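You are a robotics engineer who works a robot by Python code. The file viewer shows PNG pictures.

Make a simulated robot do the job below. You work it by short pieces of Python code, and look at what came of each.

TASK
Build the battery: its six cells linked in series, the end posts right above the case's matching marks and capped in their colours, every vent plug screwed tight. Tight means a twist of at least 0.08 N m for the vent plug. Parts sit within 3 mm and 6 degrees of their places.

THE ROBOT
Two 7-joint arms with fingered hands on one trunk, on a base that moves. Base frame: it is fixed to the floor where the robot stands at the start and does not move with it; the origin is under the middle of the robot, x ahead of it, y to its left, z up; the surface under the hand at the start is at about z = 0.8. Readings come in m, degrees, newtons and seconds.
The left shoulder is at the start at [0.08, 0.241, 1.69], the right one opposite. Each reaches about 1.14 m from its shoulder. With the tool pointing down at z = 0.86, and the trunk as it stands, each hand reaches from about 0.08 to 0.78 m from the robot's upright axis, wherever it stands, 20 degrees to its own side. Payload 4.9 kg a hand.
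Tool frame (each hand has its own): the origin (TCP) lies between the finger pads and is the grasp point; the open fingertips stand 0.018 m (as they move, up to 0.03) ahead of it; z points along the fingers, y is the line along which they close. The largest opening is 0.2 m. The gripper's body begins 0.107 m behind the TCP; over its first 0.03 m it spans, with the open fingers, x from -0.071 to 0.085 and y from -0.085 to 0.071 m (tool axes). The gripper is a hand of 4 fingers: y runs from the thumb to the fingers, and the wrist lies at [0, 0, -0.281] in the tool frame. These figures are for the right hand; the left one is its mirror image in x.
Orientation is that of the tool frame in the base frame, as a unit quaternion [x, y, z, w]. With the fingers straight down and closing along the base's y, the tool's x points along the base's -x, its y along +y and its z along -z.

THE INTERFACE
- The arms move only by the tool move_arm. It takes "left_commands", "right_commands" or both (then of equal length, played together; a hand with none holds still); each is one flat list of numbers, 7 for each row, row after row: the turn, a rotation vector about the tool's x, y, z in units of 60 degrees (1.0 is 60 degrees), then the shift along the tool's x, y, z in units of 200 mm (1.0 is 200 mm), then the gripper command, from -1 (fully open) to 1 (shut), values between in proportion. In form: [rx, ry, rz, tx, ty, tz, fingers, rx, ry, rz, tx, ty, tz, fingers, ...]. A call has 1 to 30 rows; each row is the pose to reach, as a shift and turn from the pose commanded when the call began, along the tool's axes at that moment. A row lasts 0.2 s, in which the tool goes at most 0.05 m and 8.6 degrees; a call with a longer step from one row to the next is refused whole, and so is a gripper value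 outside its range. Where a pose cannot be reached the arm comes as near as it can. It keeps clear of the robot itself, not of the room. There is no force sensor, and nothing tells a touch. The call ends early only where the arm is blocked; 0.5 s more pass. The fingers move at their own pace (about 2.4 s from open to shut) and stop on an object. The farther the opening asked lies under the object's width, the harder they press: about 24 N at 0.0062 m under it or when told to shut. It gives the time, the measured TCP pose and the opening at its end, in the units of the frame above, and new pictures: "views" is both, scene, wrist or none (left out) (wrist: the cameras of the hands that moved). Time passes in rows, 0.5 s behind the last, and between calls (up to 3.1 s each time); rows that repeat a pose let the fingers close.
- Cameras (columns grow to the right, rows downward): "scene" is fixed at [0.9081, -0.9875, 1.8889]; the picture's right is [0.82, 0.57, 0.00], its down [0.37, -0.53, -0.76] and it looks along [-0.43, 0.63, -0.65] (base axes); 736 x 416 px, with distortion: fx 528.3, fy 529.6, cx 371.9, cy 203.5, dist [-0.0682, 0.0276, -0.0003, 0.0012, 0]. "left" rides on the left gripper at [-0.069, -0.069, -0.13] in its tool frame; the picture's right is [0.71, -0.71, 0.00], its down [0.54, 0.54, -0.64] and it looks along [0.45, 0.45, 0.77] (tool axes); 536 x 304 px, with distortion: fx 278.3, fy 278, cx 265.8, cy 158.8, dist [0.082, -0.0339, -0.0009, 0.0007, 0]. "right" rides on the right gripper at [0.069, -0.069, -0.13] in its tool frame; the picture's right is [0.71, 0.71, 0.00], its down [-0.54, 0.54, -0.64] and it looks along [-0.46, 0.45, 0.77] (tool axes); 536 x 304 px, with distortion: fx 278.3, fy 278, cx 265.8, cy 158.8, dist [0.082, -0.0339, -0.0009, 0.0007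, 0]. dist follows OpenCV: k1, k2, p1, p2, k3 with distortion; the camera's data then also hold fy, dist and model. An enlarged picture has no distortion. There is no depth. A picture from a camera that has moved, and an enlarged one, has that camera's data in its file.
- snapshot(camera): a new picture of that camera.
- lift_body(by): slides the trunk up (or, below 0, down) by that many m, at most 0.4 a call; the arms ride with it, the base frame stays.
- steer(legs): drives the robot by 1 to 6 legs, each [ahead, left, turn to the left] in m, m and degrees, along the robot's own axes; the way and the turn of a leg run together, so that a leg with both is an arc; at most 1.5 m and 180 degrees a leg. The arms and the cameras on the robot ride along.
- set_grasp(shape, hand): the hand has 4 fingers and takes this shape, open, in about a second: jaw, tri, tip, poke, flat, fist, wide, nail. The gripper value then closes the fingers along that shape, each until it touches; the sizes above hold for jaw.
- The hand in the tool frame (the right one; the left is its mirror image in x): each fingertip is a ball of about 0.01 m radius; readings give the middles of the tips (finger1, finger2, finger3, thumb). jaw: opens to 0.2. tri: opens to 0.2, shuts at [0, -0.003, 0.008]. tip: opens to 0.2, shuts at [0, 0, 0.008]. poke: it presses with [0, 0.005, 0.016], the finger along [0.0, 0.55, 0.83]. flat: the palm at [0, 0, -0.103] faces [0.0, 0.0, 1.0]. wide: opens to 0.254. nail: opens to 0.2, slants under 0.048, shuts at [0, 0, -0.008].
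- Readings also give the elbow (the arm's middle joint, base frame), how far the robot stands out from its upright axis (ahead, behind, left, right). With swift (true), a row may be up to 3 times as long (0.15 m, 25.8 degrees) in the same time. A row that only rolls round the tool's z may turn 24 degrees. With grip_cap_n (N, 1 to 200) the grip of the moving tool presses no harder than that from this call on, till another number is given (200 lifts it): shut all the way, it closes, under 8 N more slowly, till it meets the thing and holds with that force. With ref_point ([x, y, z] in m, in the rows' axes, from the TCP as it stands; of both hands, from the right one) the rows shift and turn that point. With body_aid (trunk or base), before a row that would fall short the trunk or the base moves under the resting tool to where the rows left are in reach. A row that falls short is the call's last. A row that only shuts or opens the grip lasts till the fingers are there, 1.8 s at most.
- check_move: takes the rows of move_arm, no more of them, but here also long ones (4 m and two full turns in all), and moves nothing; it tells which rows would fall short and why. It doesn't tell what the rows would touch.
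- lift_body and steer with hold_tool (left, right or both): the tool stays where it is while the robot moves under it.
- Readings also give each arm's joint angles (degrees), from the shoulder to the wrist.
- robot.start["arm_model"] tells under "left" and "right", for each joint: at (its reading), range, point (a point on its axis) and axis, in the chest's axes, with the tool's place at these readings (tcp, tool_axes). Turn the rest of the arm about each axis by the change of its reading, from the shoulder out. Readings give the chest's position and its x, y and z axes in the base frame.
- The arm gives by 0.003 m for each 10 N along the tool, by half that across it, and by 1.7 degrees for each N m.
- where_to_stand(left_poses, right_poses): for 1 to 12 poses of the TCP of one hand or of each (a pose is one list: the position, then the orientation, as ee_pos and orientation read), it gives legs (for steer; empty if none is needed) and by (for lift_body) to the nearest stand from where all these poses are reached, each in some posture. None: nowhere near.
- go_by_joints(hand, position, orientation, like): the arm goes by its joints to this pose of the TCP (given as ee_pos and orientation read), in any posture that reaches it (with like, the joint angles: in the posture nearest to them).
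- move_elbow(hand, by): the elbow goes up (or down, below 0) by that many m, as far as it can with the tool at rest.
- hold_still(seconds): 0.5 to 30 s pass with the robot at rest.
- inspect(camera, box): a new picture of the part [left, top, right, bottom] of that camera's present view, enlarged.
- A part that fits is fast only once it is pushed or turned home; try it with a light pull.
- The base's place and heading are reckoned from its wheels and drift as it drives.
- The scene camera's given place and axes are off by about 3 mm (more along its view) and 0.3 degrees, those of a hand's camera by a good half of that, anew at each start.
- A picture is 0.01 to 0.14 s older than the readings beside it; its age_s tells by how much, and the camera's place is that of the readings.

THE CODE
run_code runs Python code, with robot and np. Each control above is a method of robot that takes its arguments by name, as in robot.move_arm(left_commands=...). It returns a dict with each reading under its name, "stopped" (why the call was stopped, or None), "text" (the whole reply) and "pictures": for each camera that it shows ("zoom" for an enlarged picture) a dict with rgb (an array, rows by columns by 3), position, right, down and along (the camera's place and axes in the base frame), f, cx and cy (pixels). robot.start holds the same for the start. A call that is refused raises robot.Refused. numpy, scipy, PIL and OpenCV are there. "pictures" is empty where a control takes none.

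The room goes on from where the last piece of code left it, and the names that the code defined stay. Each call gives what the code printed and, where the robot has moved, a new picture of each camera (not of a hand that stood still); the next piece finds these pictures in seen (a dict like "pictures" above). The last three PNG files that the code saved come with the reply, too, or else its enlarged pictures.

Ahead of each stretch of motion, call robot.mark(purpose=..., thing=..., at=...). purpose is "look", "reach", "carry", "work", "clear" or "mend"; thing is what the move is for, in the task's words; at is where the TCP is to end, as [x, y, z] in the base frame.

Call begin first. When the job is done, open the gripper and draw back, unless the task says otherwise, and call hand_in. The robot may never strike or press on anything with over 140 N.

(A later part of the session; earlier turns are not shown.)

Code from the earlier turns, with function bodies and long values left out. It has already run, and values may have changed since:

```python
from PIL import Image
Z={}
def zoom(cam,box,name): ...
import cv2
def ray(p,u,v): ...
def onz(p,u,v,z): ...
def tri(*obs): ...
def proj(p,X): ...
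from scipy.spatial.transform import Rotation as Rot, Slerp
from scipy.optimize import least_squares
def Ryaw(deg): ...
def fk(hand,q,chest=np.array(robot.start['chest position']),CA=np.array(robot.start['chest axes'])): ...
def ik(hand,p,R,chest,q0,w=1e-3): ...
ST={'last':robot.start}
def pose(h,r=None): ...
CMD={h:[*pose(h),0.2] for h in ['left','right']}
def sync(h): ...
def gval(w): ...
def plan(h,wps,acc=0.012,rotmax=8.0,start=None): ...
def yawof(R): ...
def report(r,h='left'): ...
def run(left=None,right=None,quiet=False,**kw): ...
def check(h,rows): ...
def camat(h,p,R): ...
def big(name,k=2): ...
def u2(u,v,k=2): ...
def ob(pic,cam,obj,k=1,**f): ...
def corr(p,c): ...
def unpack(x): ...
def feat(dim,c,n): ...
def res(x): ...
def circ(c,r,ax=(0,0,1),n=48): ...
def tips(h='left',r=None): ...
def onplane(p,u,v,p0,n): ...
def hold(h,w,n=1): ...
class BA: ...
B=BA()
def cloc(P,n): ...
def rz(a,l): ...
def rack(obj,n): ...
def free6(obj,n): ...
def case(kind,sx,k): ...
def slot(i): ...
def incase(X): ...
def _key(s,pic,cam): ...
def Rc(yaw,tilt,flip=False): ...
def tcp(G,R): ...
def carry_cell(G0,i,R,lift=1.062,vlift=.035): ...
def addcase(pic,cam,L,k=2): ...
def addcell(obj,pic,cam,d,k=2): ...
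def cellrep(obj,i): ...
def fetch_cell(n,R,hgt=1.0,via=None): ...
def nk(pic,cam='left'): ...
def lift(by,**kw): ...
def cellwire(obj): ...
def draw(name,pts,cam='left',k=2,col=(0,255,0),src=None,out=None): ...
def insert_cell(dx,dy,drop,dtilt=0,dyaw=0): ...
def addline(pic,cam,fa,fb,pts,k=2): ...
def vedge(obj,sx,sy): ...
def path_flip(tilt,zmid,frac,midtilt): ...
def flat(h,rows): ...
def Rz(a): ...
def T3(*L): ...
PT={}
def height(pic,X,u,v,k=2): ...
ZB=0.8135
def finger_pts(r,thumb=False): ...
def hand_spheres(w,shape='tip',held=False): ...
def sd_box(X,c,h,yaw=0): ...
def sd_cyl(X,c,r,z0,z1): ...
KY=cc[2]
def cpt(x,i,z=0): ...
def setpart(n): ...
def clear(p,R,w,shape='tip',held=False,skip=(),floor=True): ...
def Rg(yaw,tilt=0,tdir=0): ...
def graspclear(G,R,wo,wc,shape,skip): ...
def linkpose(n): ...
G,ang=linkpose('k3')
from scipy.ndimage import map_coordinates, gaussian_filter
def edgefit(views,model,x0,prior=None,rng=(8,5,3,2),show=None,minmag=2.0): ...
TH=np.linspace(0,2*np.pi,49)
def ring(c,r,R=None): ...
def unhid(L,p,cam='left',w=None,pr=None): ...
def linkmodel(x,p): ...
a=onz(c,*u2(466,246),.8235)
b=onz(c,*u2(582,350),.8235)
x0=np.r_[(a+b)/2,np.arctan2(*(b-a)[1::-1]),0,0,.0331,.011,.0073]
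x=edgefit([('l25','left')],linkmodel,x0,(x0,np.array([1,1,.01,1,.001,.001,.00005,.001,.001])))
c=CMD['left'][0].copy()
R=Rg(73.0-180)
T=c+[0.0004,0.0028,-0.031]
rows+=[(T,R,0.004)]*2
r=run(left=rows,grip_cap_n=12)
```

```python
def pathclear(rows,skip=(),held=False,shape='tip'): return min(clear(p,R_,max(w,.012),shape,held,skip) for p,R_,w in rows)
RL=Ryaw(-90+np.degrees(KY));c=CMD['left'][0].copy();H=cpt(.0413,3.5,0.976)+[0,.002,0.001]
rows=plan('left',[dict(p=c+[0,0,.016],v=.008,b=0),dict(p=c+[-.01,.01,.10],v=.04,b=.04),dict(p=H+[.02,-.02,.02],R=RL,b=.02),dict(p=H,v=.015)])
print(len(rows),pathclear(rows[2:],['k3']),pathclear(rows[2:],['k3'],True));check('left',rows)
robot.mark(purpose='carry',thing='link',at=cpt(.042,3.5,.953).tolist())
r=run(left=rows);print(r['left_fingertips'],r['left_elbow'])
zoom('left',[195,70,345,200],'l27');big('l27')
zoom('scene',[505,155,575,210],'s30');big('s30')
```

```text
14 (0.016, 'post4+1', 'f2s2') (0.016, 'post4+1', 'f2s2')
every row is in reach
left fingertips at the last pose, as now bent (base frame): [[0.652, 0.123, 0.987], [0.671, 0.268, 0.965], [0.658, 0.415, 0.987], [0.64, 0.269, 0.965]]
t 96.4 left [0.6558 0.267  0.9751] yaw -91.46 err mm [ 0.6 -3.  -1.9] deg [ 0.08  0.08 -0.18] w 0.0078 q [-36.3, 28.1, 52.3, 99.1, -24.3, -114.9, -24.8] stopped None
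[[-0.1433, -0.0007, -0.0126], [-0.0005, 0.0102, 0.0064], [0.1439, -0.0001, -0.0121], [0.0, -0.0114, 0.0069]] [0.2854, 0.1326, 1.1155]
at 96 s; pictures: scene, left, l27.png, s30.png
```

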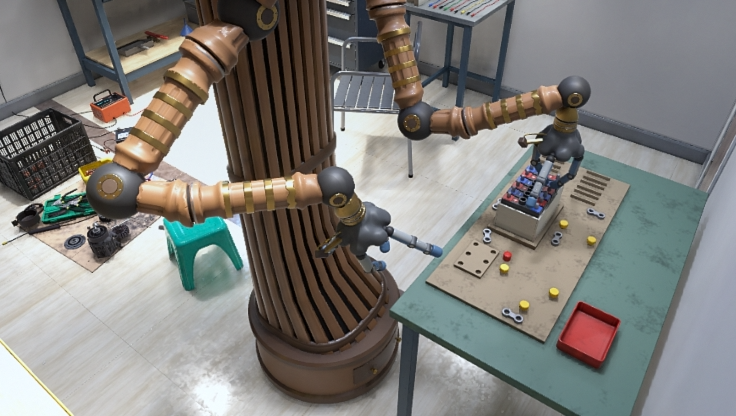

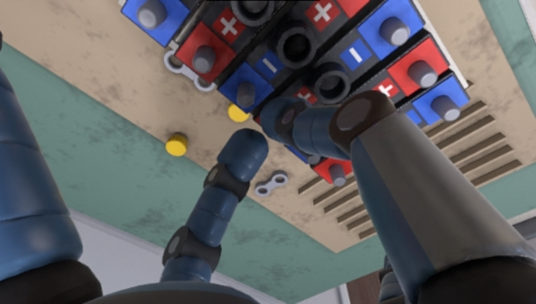

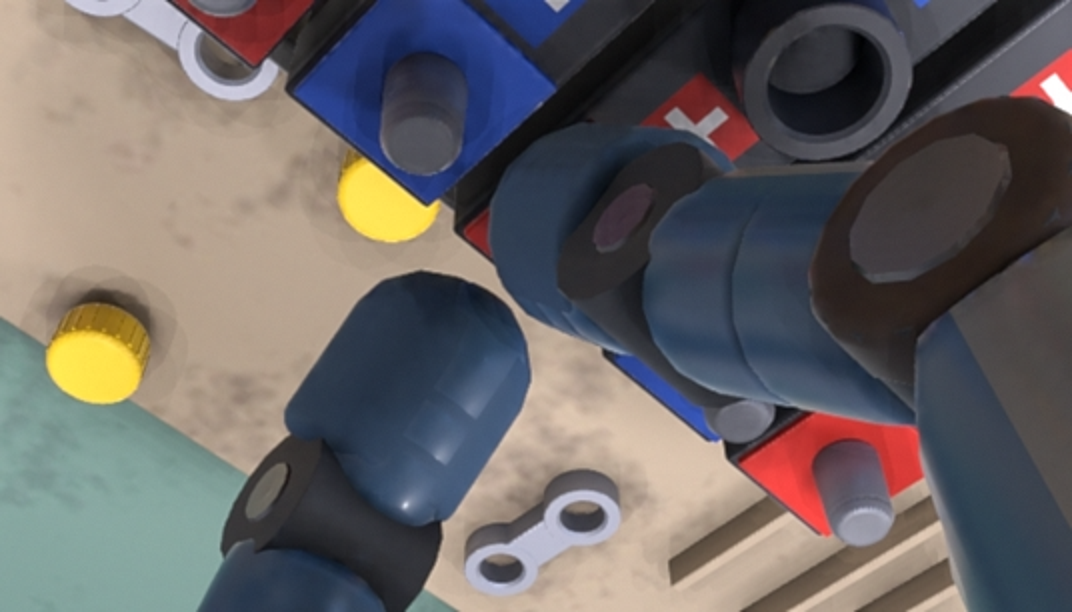

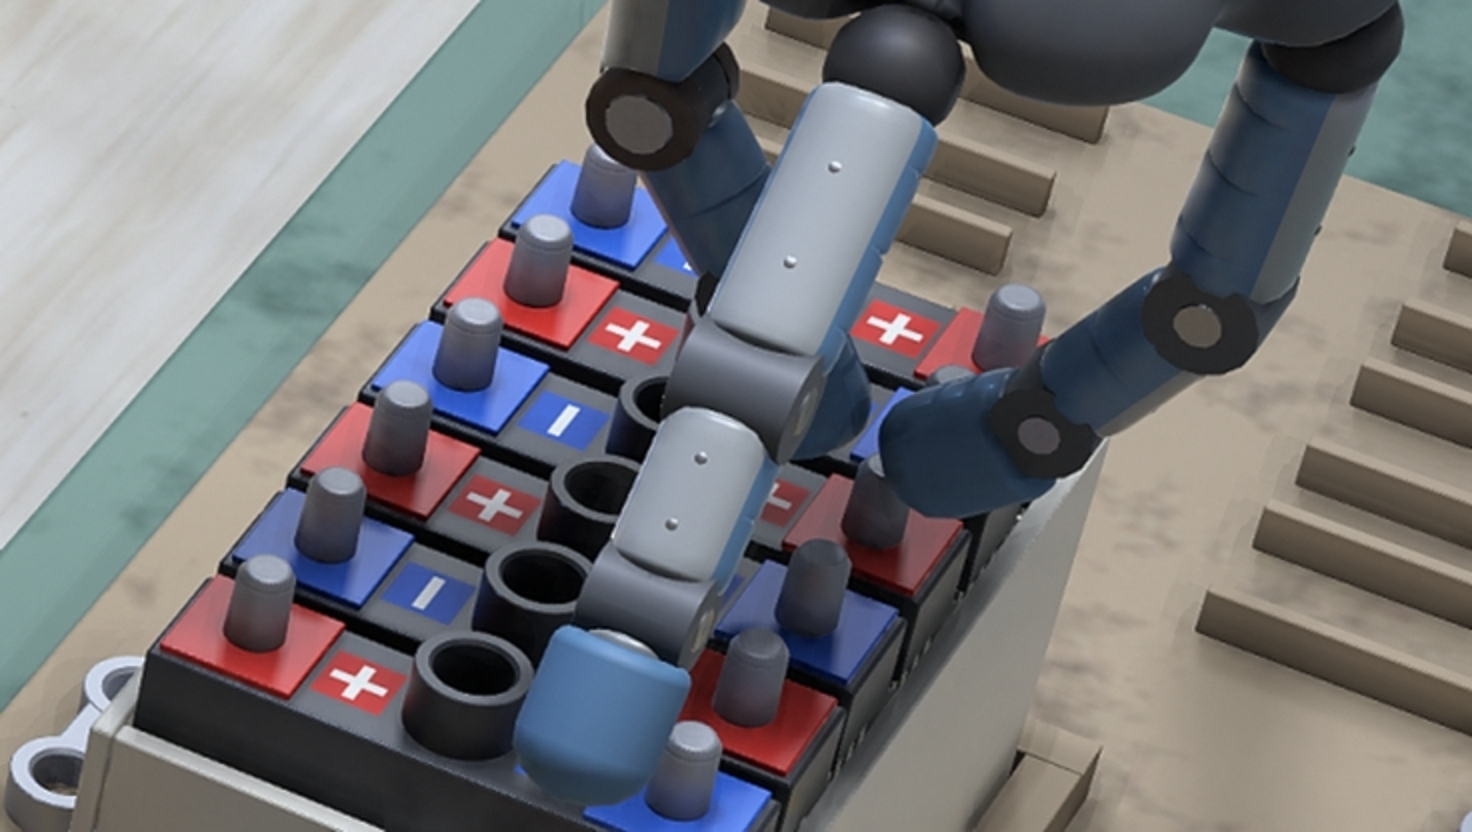

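```python
pg=(np.array([0.8075,0.0757,0.8321]),Ryaw(-107.25))
def linkmodel2(x,p):
    R=Rot.from_rotvec([x[4],x[5],0])*Rot.from_rotvec([0,0,x[3]]);out=[]
    for s in (-1,1):
        for r in (.0115,.0067):
            L=ring(x[:3]+R.apply([s*.0331/2,0,0]),r,R);out.append((L,unhid(L,p,w=.0113,pr=pg)))
    return out
c=B.cam('l26','left');a=onz(c,*u2(383,189),.8225);b=onz(c,*u2(604,372),.8225)
x0=np.r_[(a+b)/2,np.arctan2(*(b-a)[1::-1]),0,0]
x=edgefit([('l26','left')],linkmodel2,x0,(x0,np.array([1,1,.01,1,.05,.05])),show=False);print(x,pg[1].inv().apply(x[:3]-pg[0]),np.degrees(x[3:]))
Rk=Rot.from_rotvec([x[4],x[5],0])*Rot.from_rotvec([0,0,x[3]]);ca=x[:3]+Rk.apply([-.01655,0,0])
W=[ring(ca+Rk.apply([0,0,-h]),.0115,Rk) for h in (0,.009,.011)]+[ring(ca+Rk.apply([0,0,-.010]),.0063,Rk)]
for t in pg[0]+pg[1].apply(np.array([[-0.0001, 0.0164, 0.0091],[-0.0005, -0.0149, 0.0091]])): W.append(circ(t,.01,t-c['position']))
draw('l26',W)
zoom('scene',[535,210,605,255],'s31');big('s31')
zoom('left',[150,35,270,135],'l28');big('l28')
```

```text
edgefit n 154 med 0.31
[ 0.8078  0.0775  0.8212  1.2824  0.0029 -0.0295] [ 0.0018 -0.0003  0.0109] [73.4787  0.1664 -1.6887]
at 96 s; pictures: l26.png, s31.png, l28.png
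```

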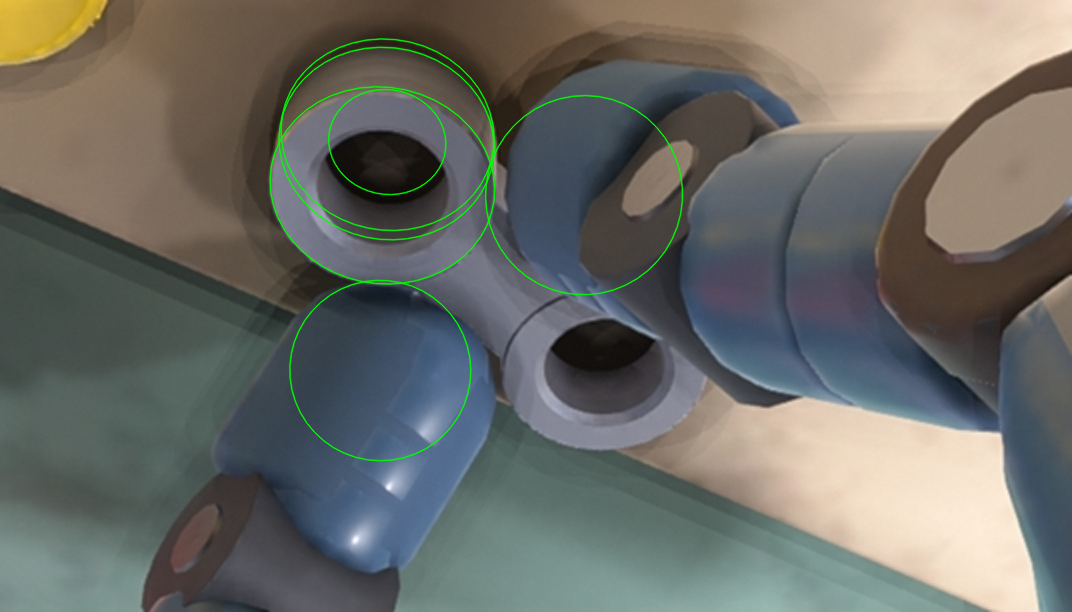

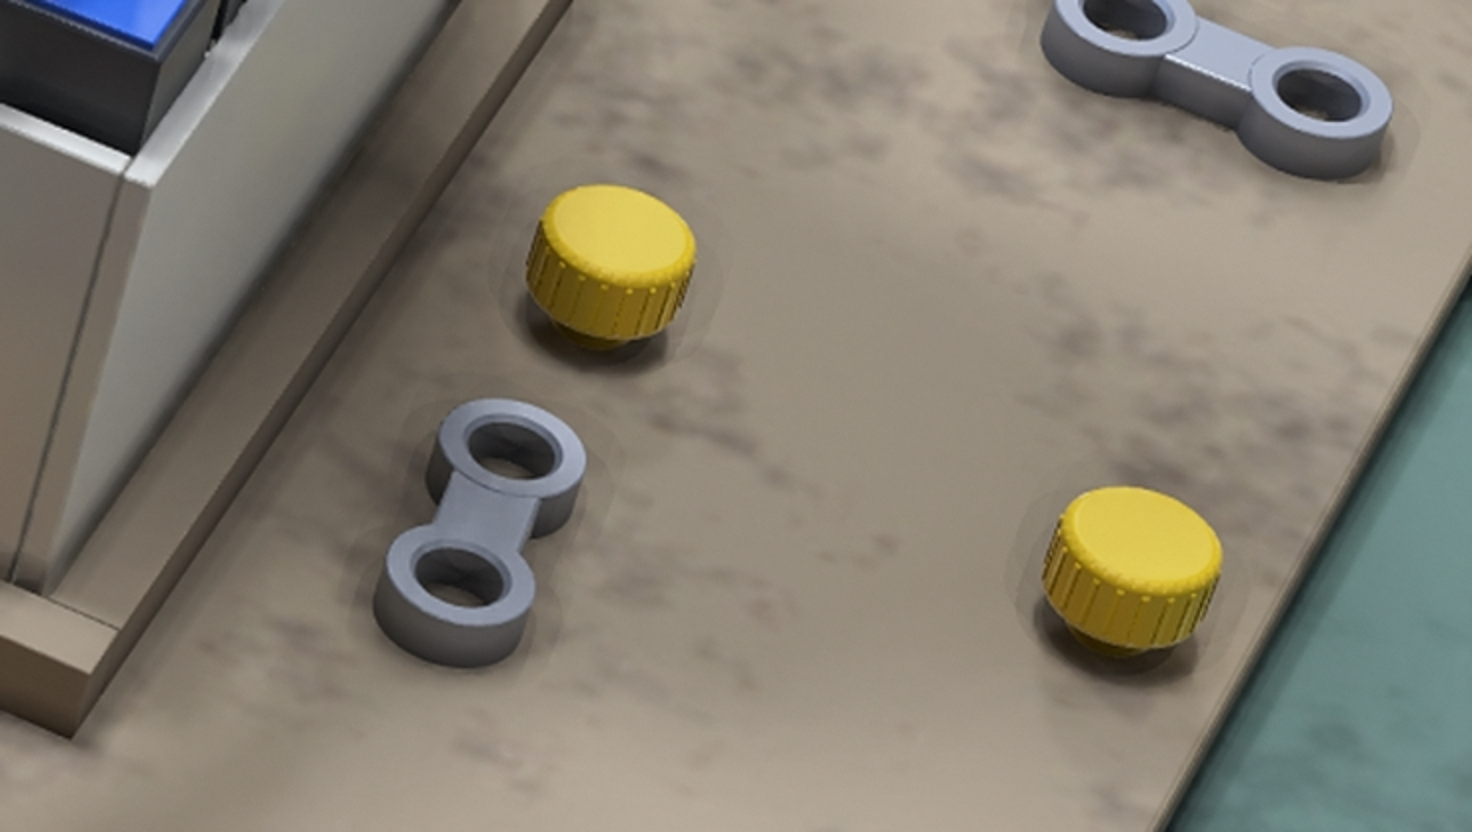

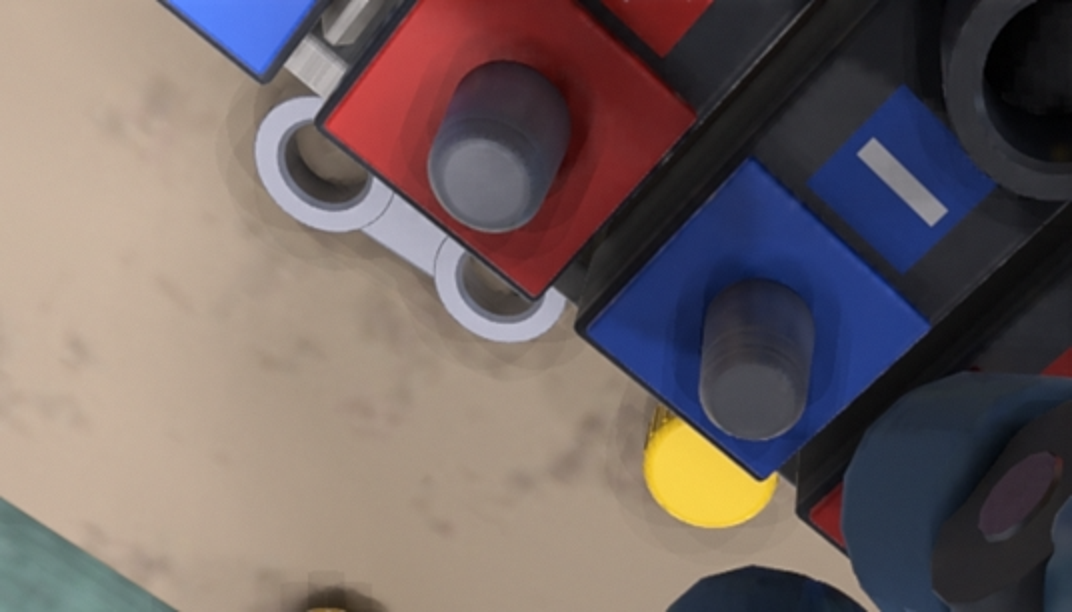

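```python
cs=B.cam('s31','scene');PT['k3a']=onz(cs,*u2(459,574),.8225);PT['k3b']=onz(cs,*u2(513,447),.8225);print(PT['k3a'],PT['k3b'])
G,ang=linkpose('k4');R=Rg(ang);T=np.r_[G[:2],ZB+.045]+[0,.002,.002];c=CMD['left'][0].copy()
rows=plan('left',[dict(p=[.72,.34,.995],R=Rg(-55),w=.11,b=.03),dict(p=[T[0],T[1],.93],R=R,w=.04,b=.03),dict(p=T,w=.023,v=.03)],start=[c,CMD['left'][1],.2])
print(len(rows),pathclear(rows,['k4']));check('left',rows)
robot.mark(purpose='reach',thing='link',at=np.r_[G[:2],ZB+.012].tolist())
r=robot.set_grasp(shape='nail',hand='left');ST['last']=r;CMD['left'][2]=.2;print(r['left_fingertips'])
r=run(left=rows);print(r['left_fingertips'])
zoom('left',[150,20,420,230],'l29');big('l29')
zoom('scene',[560,140,640,230],'s32');big('s32')
```

```text
[0.7256 0.2121 0.8225] [0.7227 0.2453 0.8225]
17 (0.0159, 'post4-1', 'f4s2')
every row is in reach
left fingertips at the last pose, as now bent (base frame): [[0.931, 0.398, 0.87], [0.788, 0.416, 0.852], [0.644, 0.415, 0.869], [0.787, 0.395, 0.851]]
[[-0.1456, 0.0002, -0.0131], [-0.0005, 0.1044, 0.01], [0.1448, -0.0002, -0.0121], [-0.0006, -0.104, 0.0099]]
t 101.4 left [0.7889 0.4056 0.8579] yaw -3.44 err mm [ 1.3 -2.1 -2.6] deg [ 0.12  0.11 -0.1 ] w 0.0246 q [-12.1, 49.6, 64.0, 52.7, -43.5, -82.4, 52.6] stopped None
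[[-0.1429, -0.0003, -0.0107], [0.0006, 0.021, -0.0091], [0.1429, 0.0009, -0.0108], [-0.0001, -0.0204, -0.0073]]
at 101 s; pictures: scene, left, l29.png, s32.png
```

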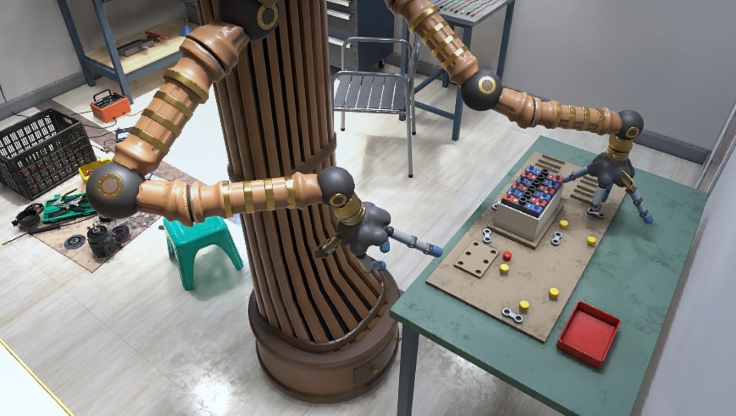

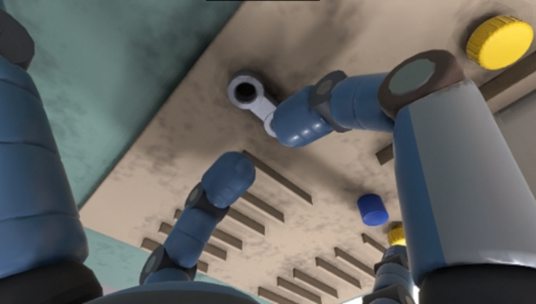

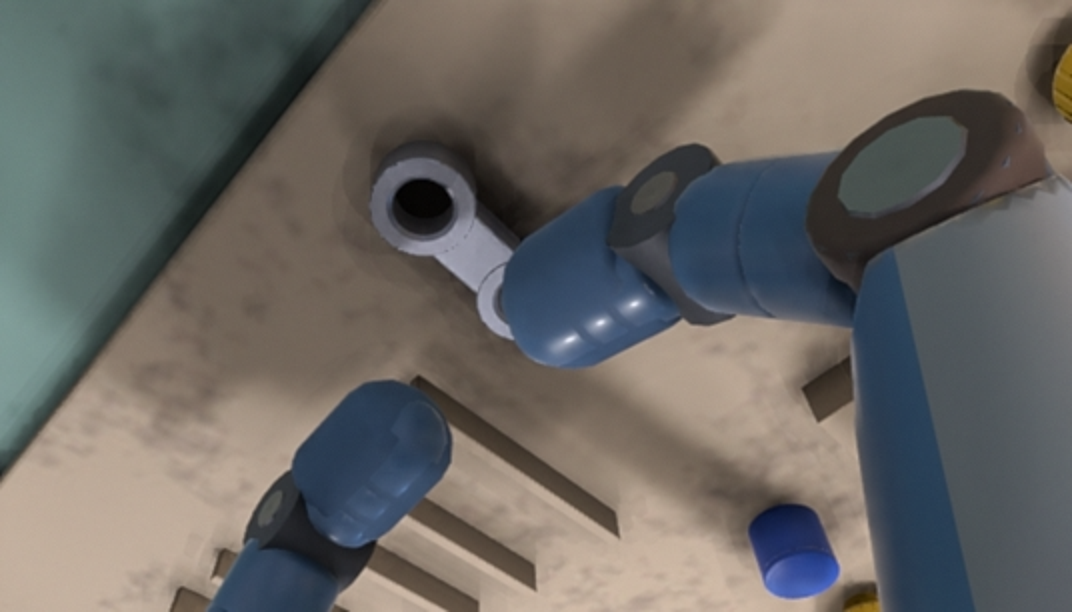

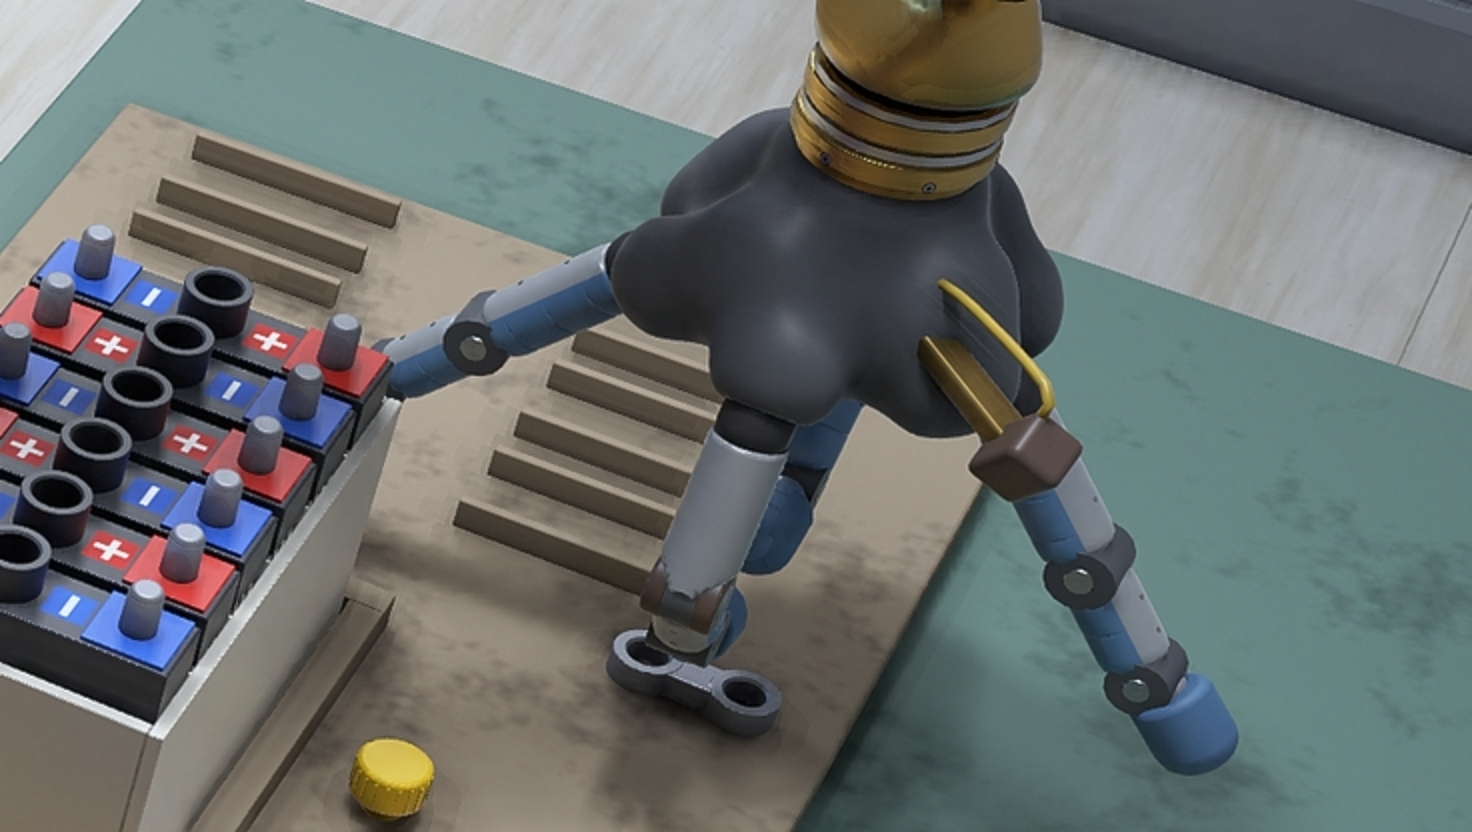

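```python
zoom('left',[130,130,270,290],'l30');big('l30')
zoom('left',[215,60,345,160],'l31');big('l31')
p_,R_=pose('left');cl=B.cam('l29','left')
for nm,(u,v) in dict(f2dip=(270,507),thdip=(655,191),thpip=(903,166)).items():
    print(nm,R_.inv().apply(onplane(cl,*u2(u,v),p_+R_.apply([-.011,0,0]),R_.apply([1,0,0]))-p_))
cl=B.cam('l27','left');p7,R7=np.array([0.6558,0.267,0.9751]),Ryaw(-91.46)
for nm,(u,v) in dict(f2dip=(266,490),thdip=(622,217),thpip=(930,208)).items():
    print('tip shape',nm,R7.inv().apply(onplane(cl,*u2(u,v),p7+R7.apply([-.011,0,0]),R7.apply([1,0,0]))-p7))
Tt=tips();o=B.cam('l30','left')['position']
draw('l30',[circ(Tt[i],.01,Tt[i]-o) for i in (1,3)]);draw('l31',[circ(Tt[i],.01,Tt[i]-o) for i in (1,3)])
zoom('scene',[580,185,620,225],'s33');big('s33')
```

```text
f2dip [-0.011   0.0452 -0.0187]
thdip [-0.011  -0.0478 -0.0185]
thpip [-0.011  -0.0726 -0.0494]
tip shape f2dip [-0.011   0.0272 -0.0176]
tip shape thdip [-0.011  -0.0281 -0.0215]
tip shape thpip [-0.011  -0.0542 -0.0504]
at 101 s; pictures: l30.png, l31.png, s33.png
```

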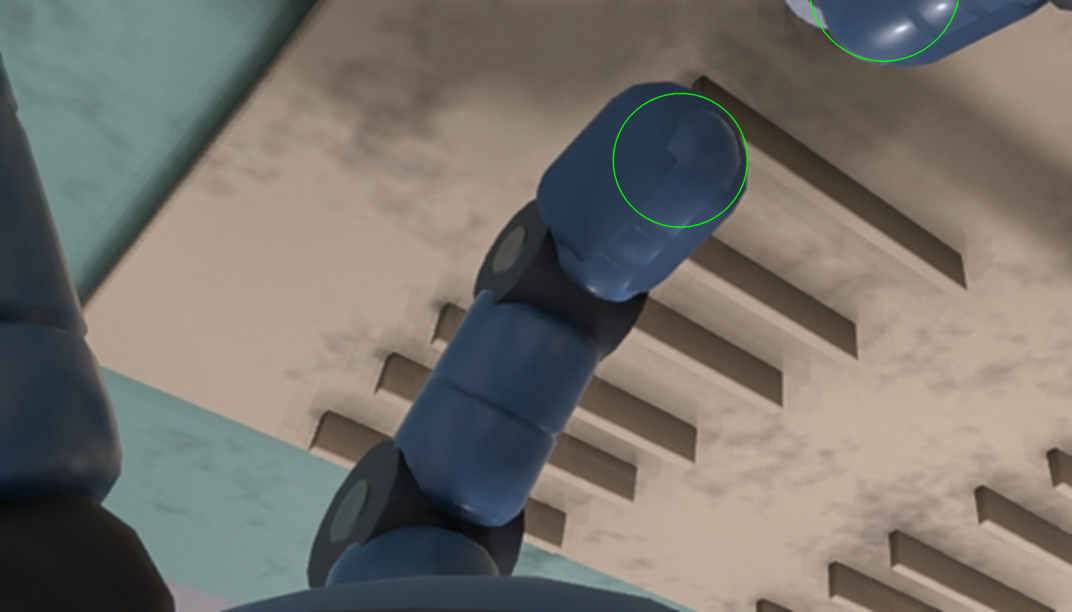

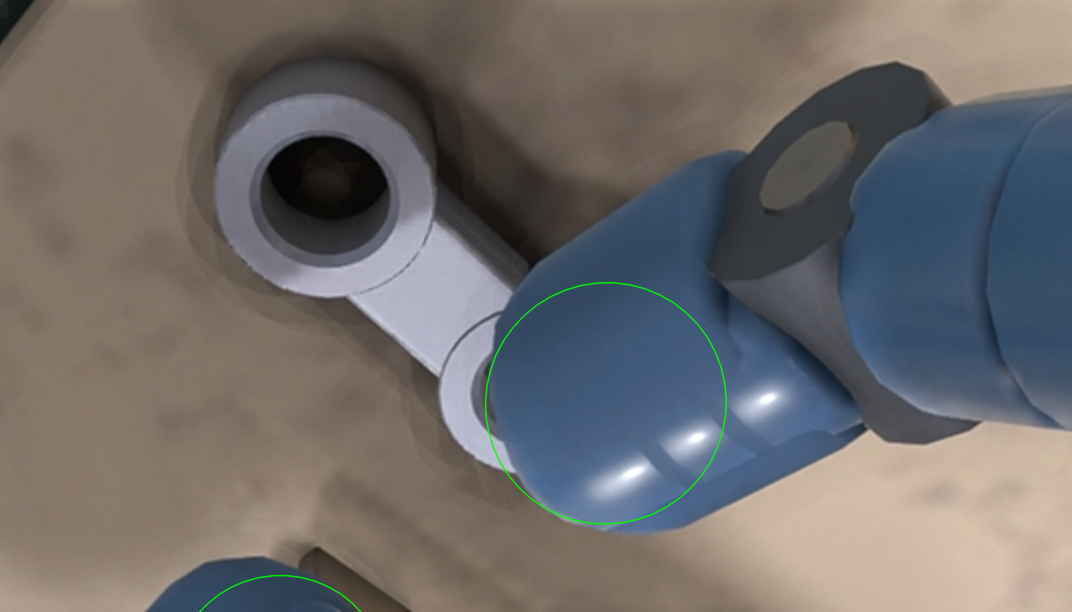

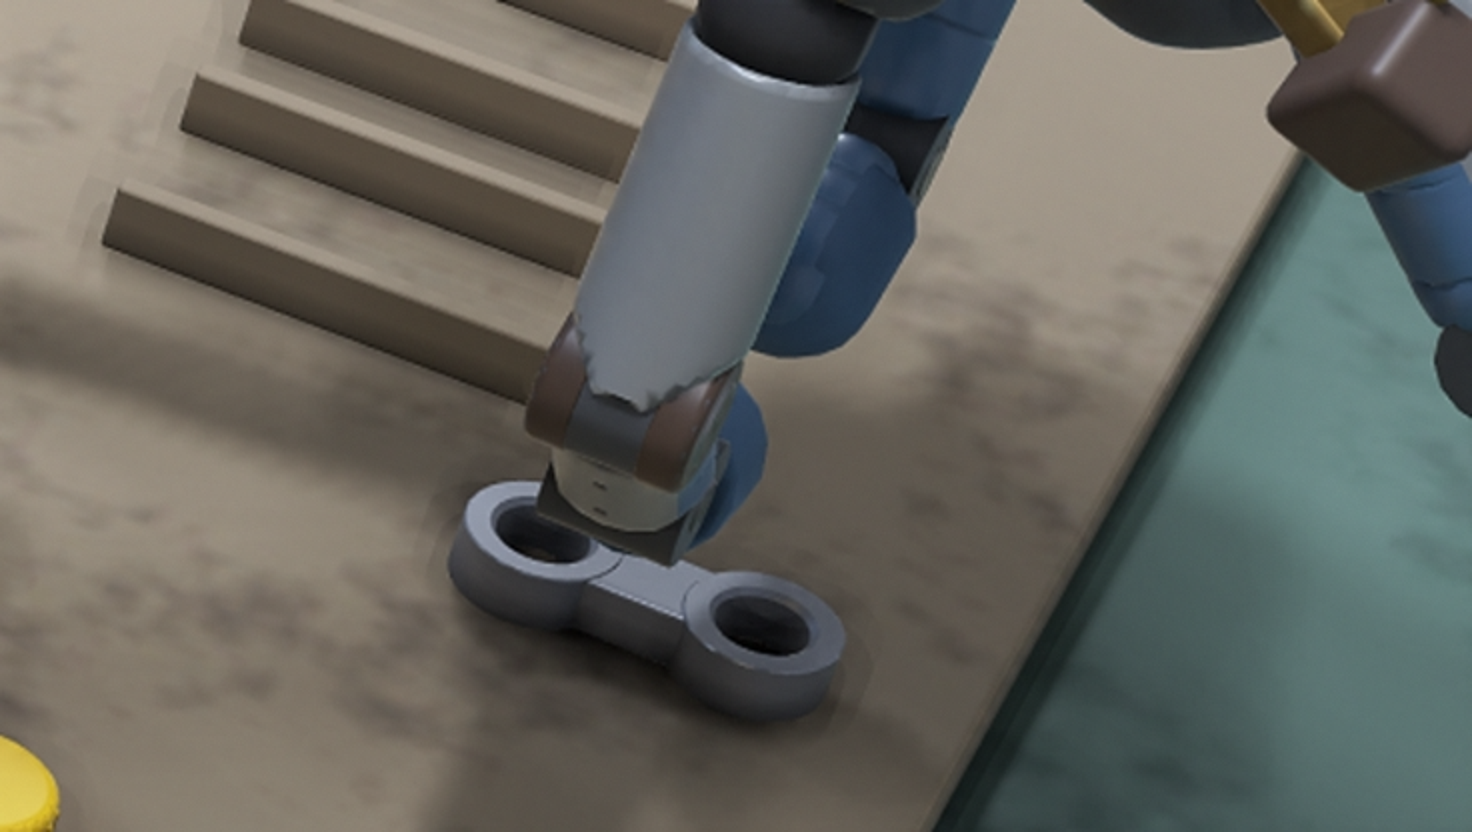

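```python
_hs=hand_spheres
def hand_spheres(w,shape='tip',held=False):
    if shape!='nail' or w>.048: return _hs(w,'tip' if shape=='nail' else shape,held)
    S=[];tag=[];r=w/2+.009
    for i,d in enumerate([(-1,0),(0,1),(1,0),(0,-1)]):
        b=np.array([.055,-.11])
        if i in (0,2): e=np.array([.143,-.011]);J=[b,b+(e-b)*.48,b+(e-b)*.79,e]
        else: J=[b,np.array([r+.051,-.0494]),np.array([r+.026,-.0186]),np.array([r,-.0085])]
        for k in range(3):
            for f in np.linspace(0,1,6 if k<2 else 5):
                q=J[k]+(J[k+1]-J[k])*f;rad=[.0125,.012,.0128][k]
                if k==2 and f>.9: rad=.010
                elif k==2 and f>.7: rad=.012
                S.append([d[0]*q[0],d[1]*q[0],q[1],rad]);tag.append(f'f{i+1}s{k}')
    for a in np.linspace(0,2*np.pi,16,endpoint=False): S.append([.048*np.cos(a),.048*np.sin(a),-.125,.022]);tag.append('palm')
    S.append([0,0,-.125,.022]);tag.append('palm');S.append([-.075,-.075,-.14,.018]);tag.append('cam')
    return np.array(S),np.array(tag)
def unhid(L,p,cam='left',w=None,pr=None,shape=None):
    pr=pr or pose('left');S,_=hand_spheres(w or ST['last']['left_grip_width'],shape or ST['last']['left_shape']);X=pr[0]+pr[1].apply(S[:,:3]);o=B.cam(p,cam)['position']
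    D=L-o;dist=np.linalg.norm(D,axis=1);D/=dist[:,None];t=(X-o)@D.T;d2=((X-o)**2).sum(1)[:,None]-t**2
    return ~(((d2<(S[:,3:4]+.0012)**2)&(t<dist[None]+.003)&(t>.03)).any(0))
def linkmodel2(x,p):
    R=Rot.from_rotvec([x[4],x[5],0])*Rot.from_rotvec([0,0,x[3]]);out=[];cam='scene' if p[0]=='s' else 'left'
    for s in (-1,1):
        for r in (.0115,.0067):
            L=ring(x[:3]+R.apply([s*.0331/2,0,0]),r,R);out.append((L,unhid(L,p,cam)))
    return out
def fitlink(pic,near,z,yaw,zs=.002,ts=.001,views=None,rng=(8,5,3,2)):
    a=onz(B.cam(pic,'left'),*u2(*near),z);p,R=pose('left');d=np.array([np.cos(np.radians(yaw)),np.sin(np.radians(yaw)),0])
    if d@R.apply([1,0,0])<0: d=-d
    x0=np.r_[a+d*.01655,np.arctan2(d[1],d[0]),0,0]
    x=edgefit(views or [(pic,'left')],linkmodel2,x0,(x0,np.array([1,1,zs,1,ts,ts])),rng=rng)
    print('link',x[:3],'rel TCP',((x[:3]-p)*1000).round(1),'tool',(R.inv().apply(x[:3]-p)*1000).round(1),'yaw',round(np.degrees(x[3])%180,2),'tilt',np.degrees(x[4:]).round(1));return x
x=fitlink('l31',(324,196),.8222,-3.3,zs=.0003)
print('blue cap',onz(B.cam('l29','left'),*u2(801,574),.8325))
for y in (-15,-17,-19): print(y,clear(np.r_[x[:2],ZB+.002],Rg(y),.026,'nail',skip=['k4']))
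```

```text
edgefit n 123 med 0.27
link [0.7886 0.4058 0.8221] rel TCP [ -0.3   0.2 -35.8] tool [ 0.3  0.2 35.8] yaw 175.9 tilt [-0.  0.]
blue cap [0.6501 0.4177 0.8325]
-15 (0.0002, 'blue', 'f3s2')
-17 (0.0048, 'blue', 'f3s2')
-19 (0.0094, 'blue', 'f3s2')
at 101 s; pictures: l31.png
```

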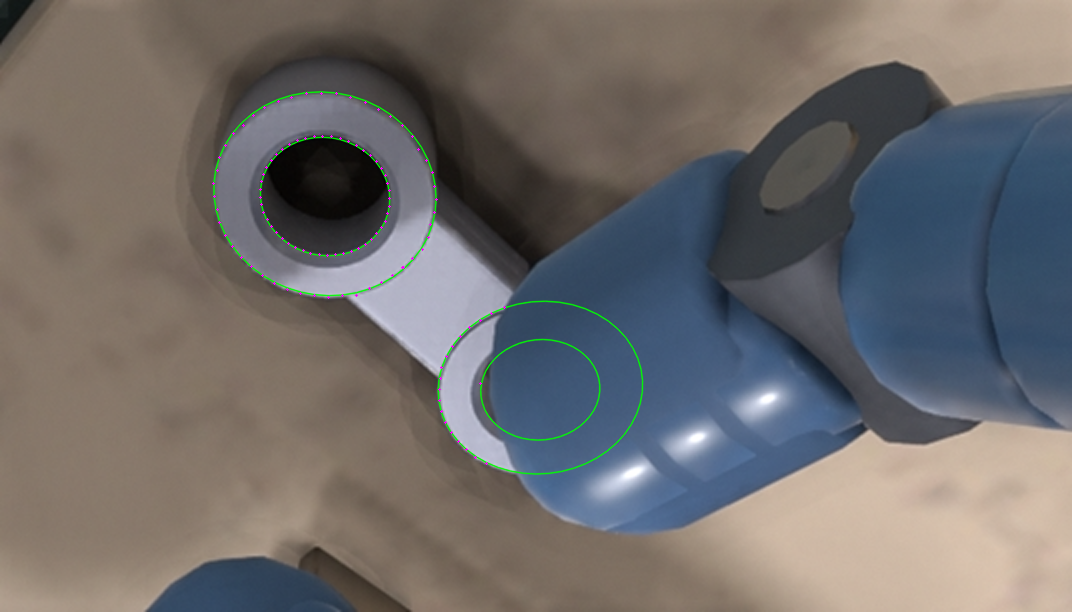

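```python
c=CMD['left'][0].copy();R=Rg(-16.5);T=c+[-0.0003,0.0002,-0.0435]
rows=plan('left',[dict(p=T+[0,0,.024],R=R,w=.027,v=.012,b=.003),dict(p=T+[0,0,.006],v=.01,b=0),dict(p=T,v=.004)])
r=run(left=rows);print(r['left_fingertips'])
zoom('left',[205,80,345,200],'l32');big('l32')
r=run(left=hold('left',0,1),grip_cap_n=5);print(r['left_fingertips'])
zoom('left',[205,80,345,200],'l33');big('l33')
zoom('scene',[575,185,625,230],'s34');big('s34')
```

```text
t 103.0 left [0.7867 0.4066 0.8163] yaw -16.44 err mm [-0.6 -1.3 -0.7] deg [-0.02 -0.11  0.06] w 0.0269 q [-8.3, 48.2, 61.0, 45.1, -41.7, -77.4, 42.4] stopped None
[[-0.1438, 0.0001, -0.0112], [-0.0009, 0.0226, -0.0078], [0.1429, 0.0009, -0.0108], [0.0006, -0.0229, -0.0084]]
t 104.3 left [0.7867 0.4065 0.8165] yaw -16.44 err mm [-0.6 -1.4 -0.5] deg [0.   0.   0.06] w 0.0095 q [-8.3, 48.2, 61.0, 45.1, -41.7, -77.5, 42.4] stopped None
[[-0.1377, -0.0001, -0.0049], [0.0, 0.0151, -0.009], [0.1376, -0.0002, -0.0061], [0.0002, -0.0141, -0.0084]]
at 104 s; pictures: scene, left, l32.png, l33.png, s34.png
```

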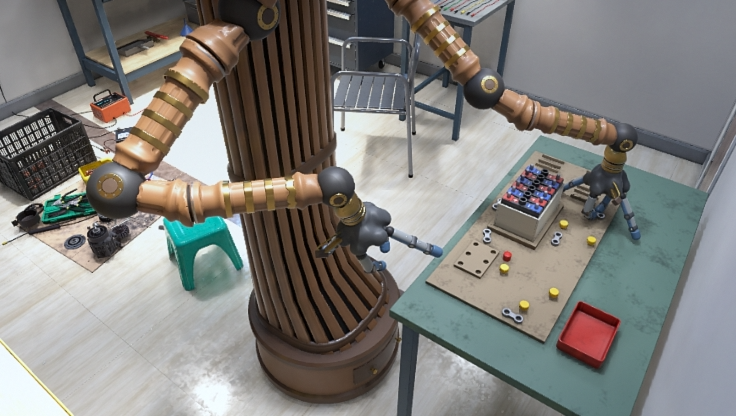

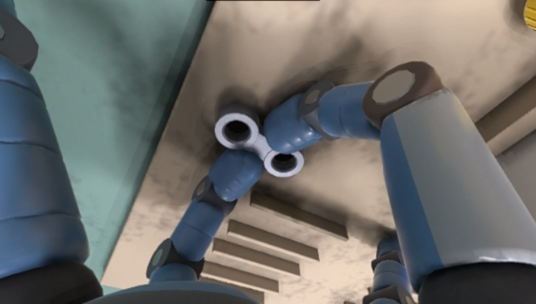

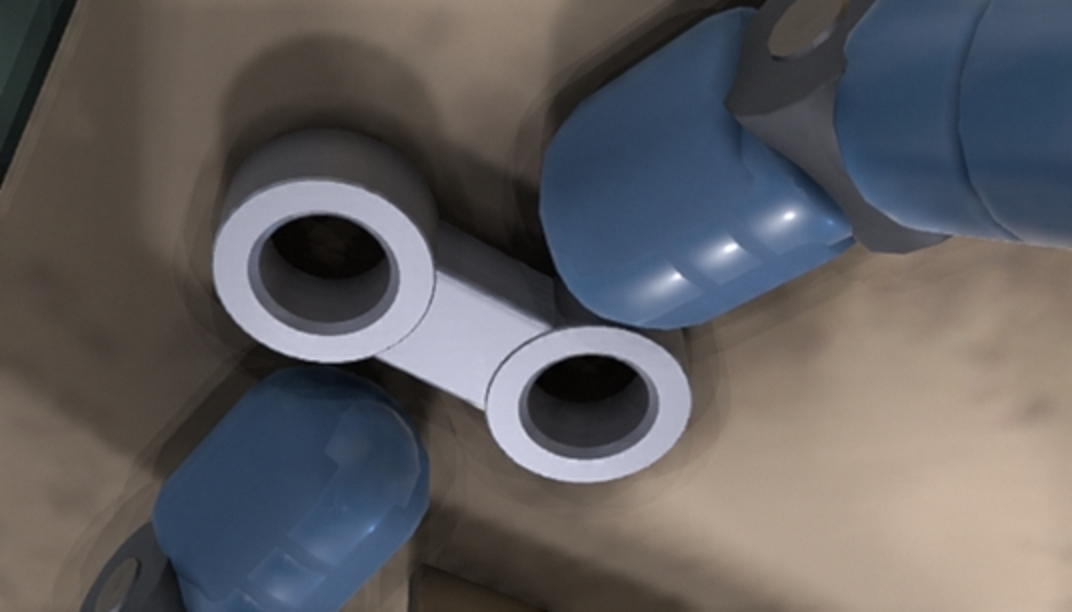

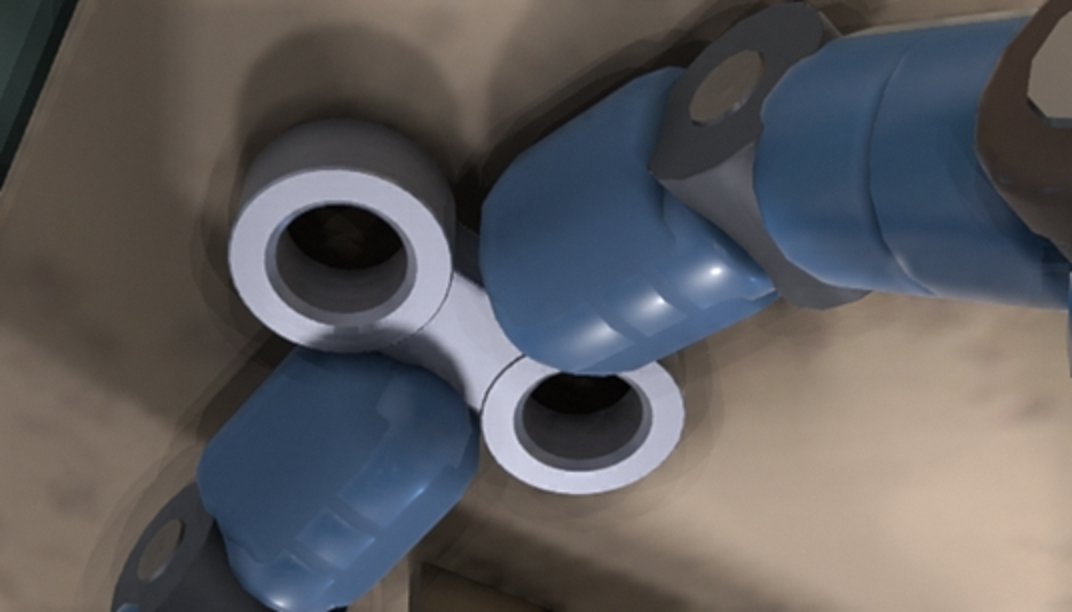

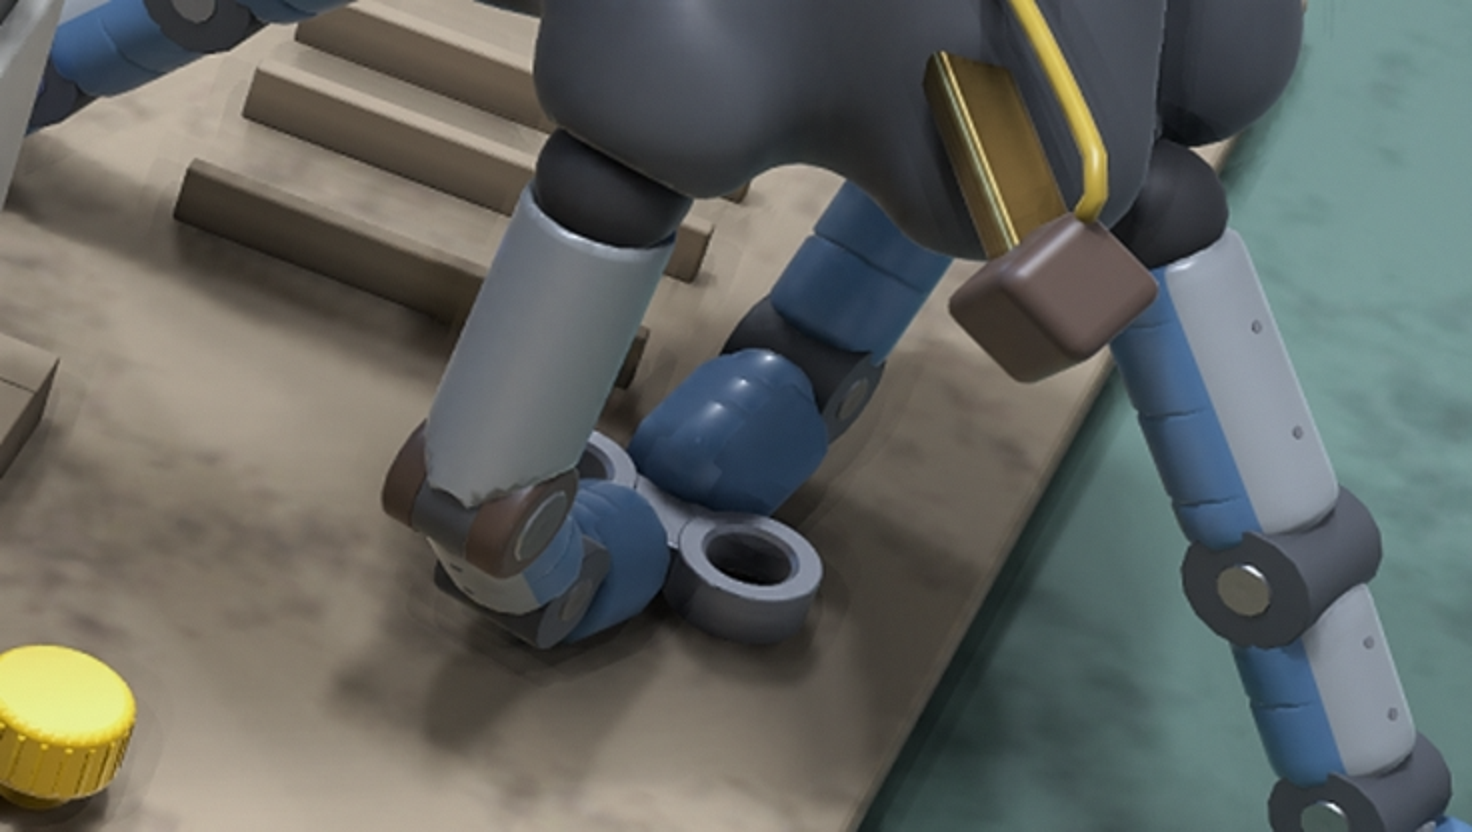

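```python
x=fitlink('l33',(341,260),.8222,-10,zs=.002,ts=.03)
robot.mark(purpose='carry',thing='link',at=cpt(.042,3.5,.95).tolist())
c=CMD['left'][0].copy()
r=run(left=[(c+[0,0,.008*k],CMD['left'][1],0) for k in (1,2,3)]);print(r['left_fingertips'])
zoom('left',[205,80,345,200],'l34');x=fitlink('l34',(341,260),x[2]+.0225,np.degrees(x[3]),zs=.003,ts=.05)
zoom('scene',[565,165,645,245],'s35');big('s35')
```

```text
edgefit n 157 med 0.39
link [0.7877 0.4069 0.821 ] rel TCP [1.  0.4 4.5] tool [-0.9  0.7 -4.5] yaw 169.97 tilt [2.9 0.8]
t 105.4 left [0.7878 0.406  0.8368] yaw -16.44 err mm [ 0.5 -1.9 -4.2] deg [-0.02 -0.11  0.06] w 0.0093 q [-10.1, 48.2, 61.0, 49.5, -41.1, -80.6, 41.3] stopped None
[[-0.132, 0.0003, -0.0008], [0.0, 0.0151, -0.009], [0.1307, 0.0001, -0.0005], [0.0002, -0.0148, -0.0064]]
edgefit n 166 med 0.31
link [0.7874 0.4069 0.8433] rel TCP [-0.4  0.9  6.5] tool [ 0.6  0.8 -6.5] yaw 169.02 tilt [5.7 1.5]
at 105 s; pictures: scene, left, l33.png, l34.png, s35.png
```

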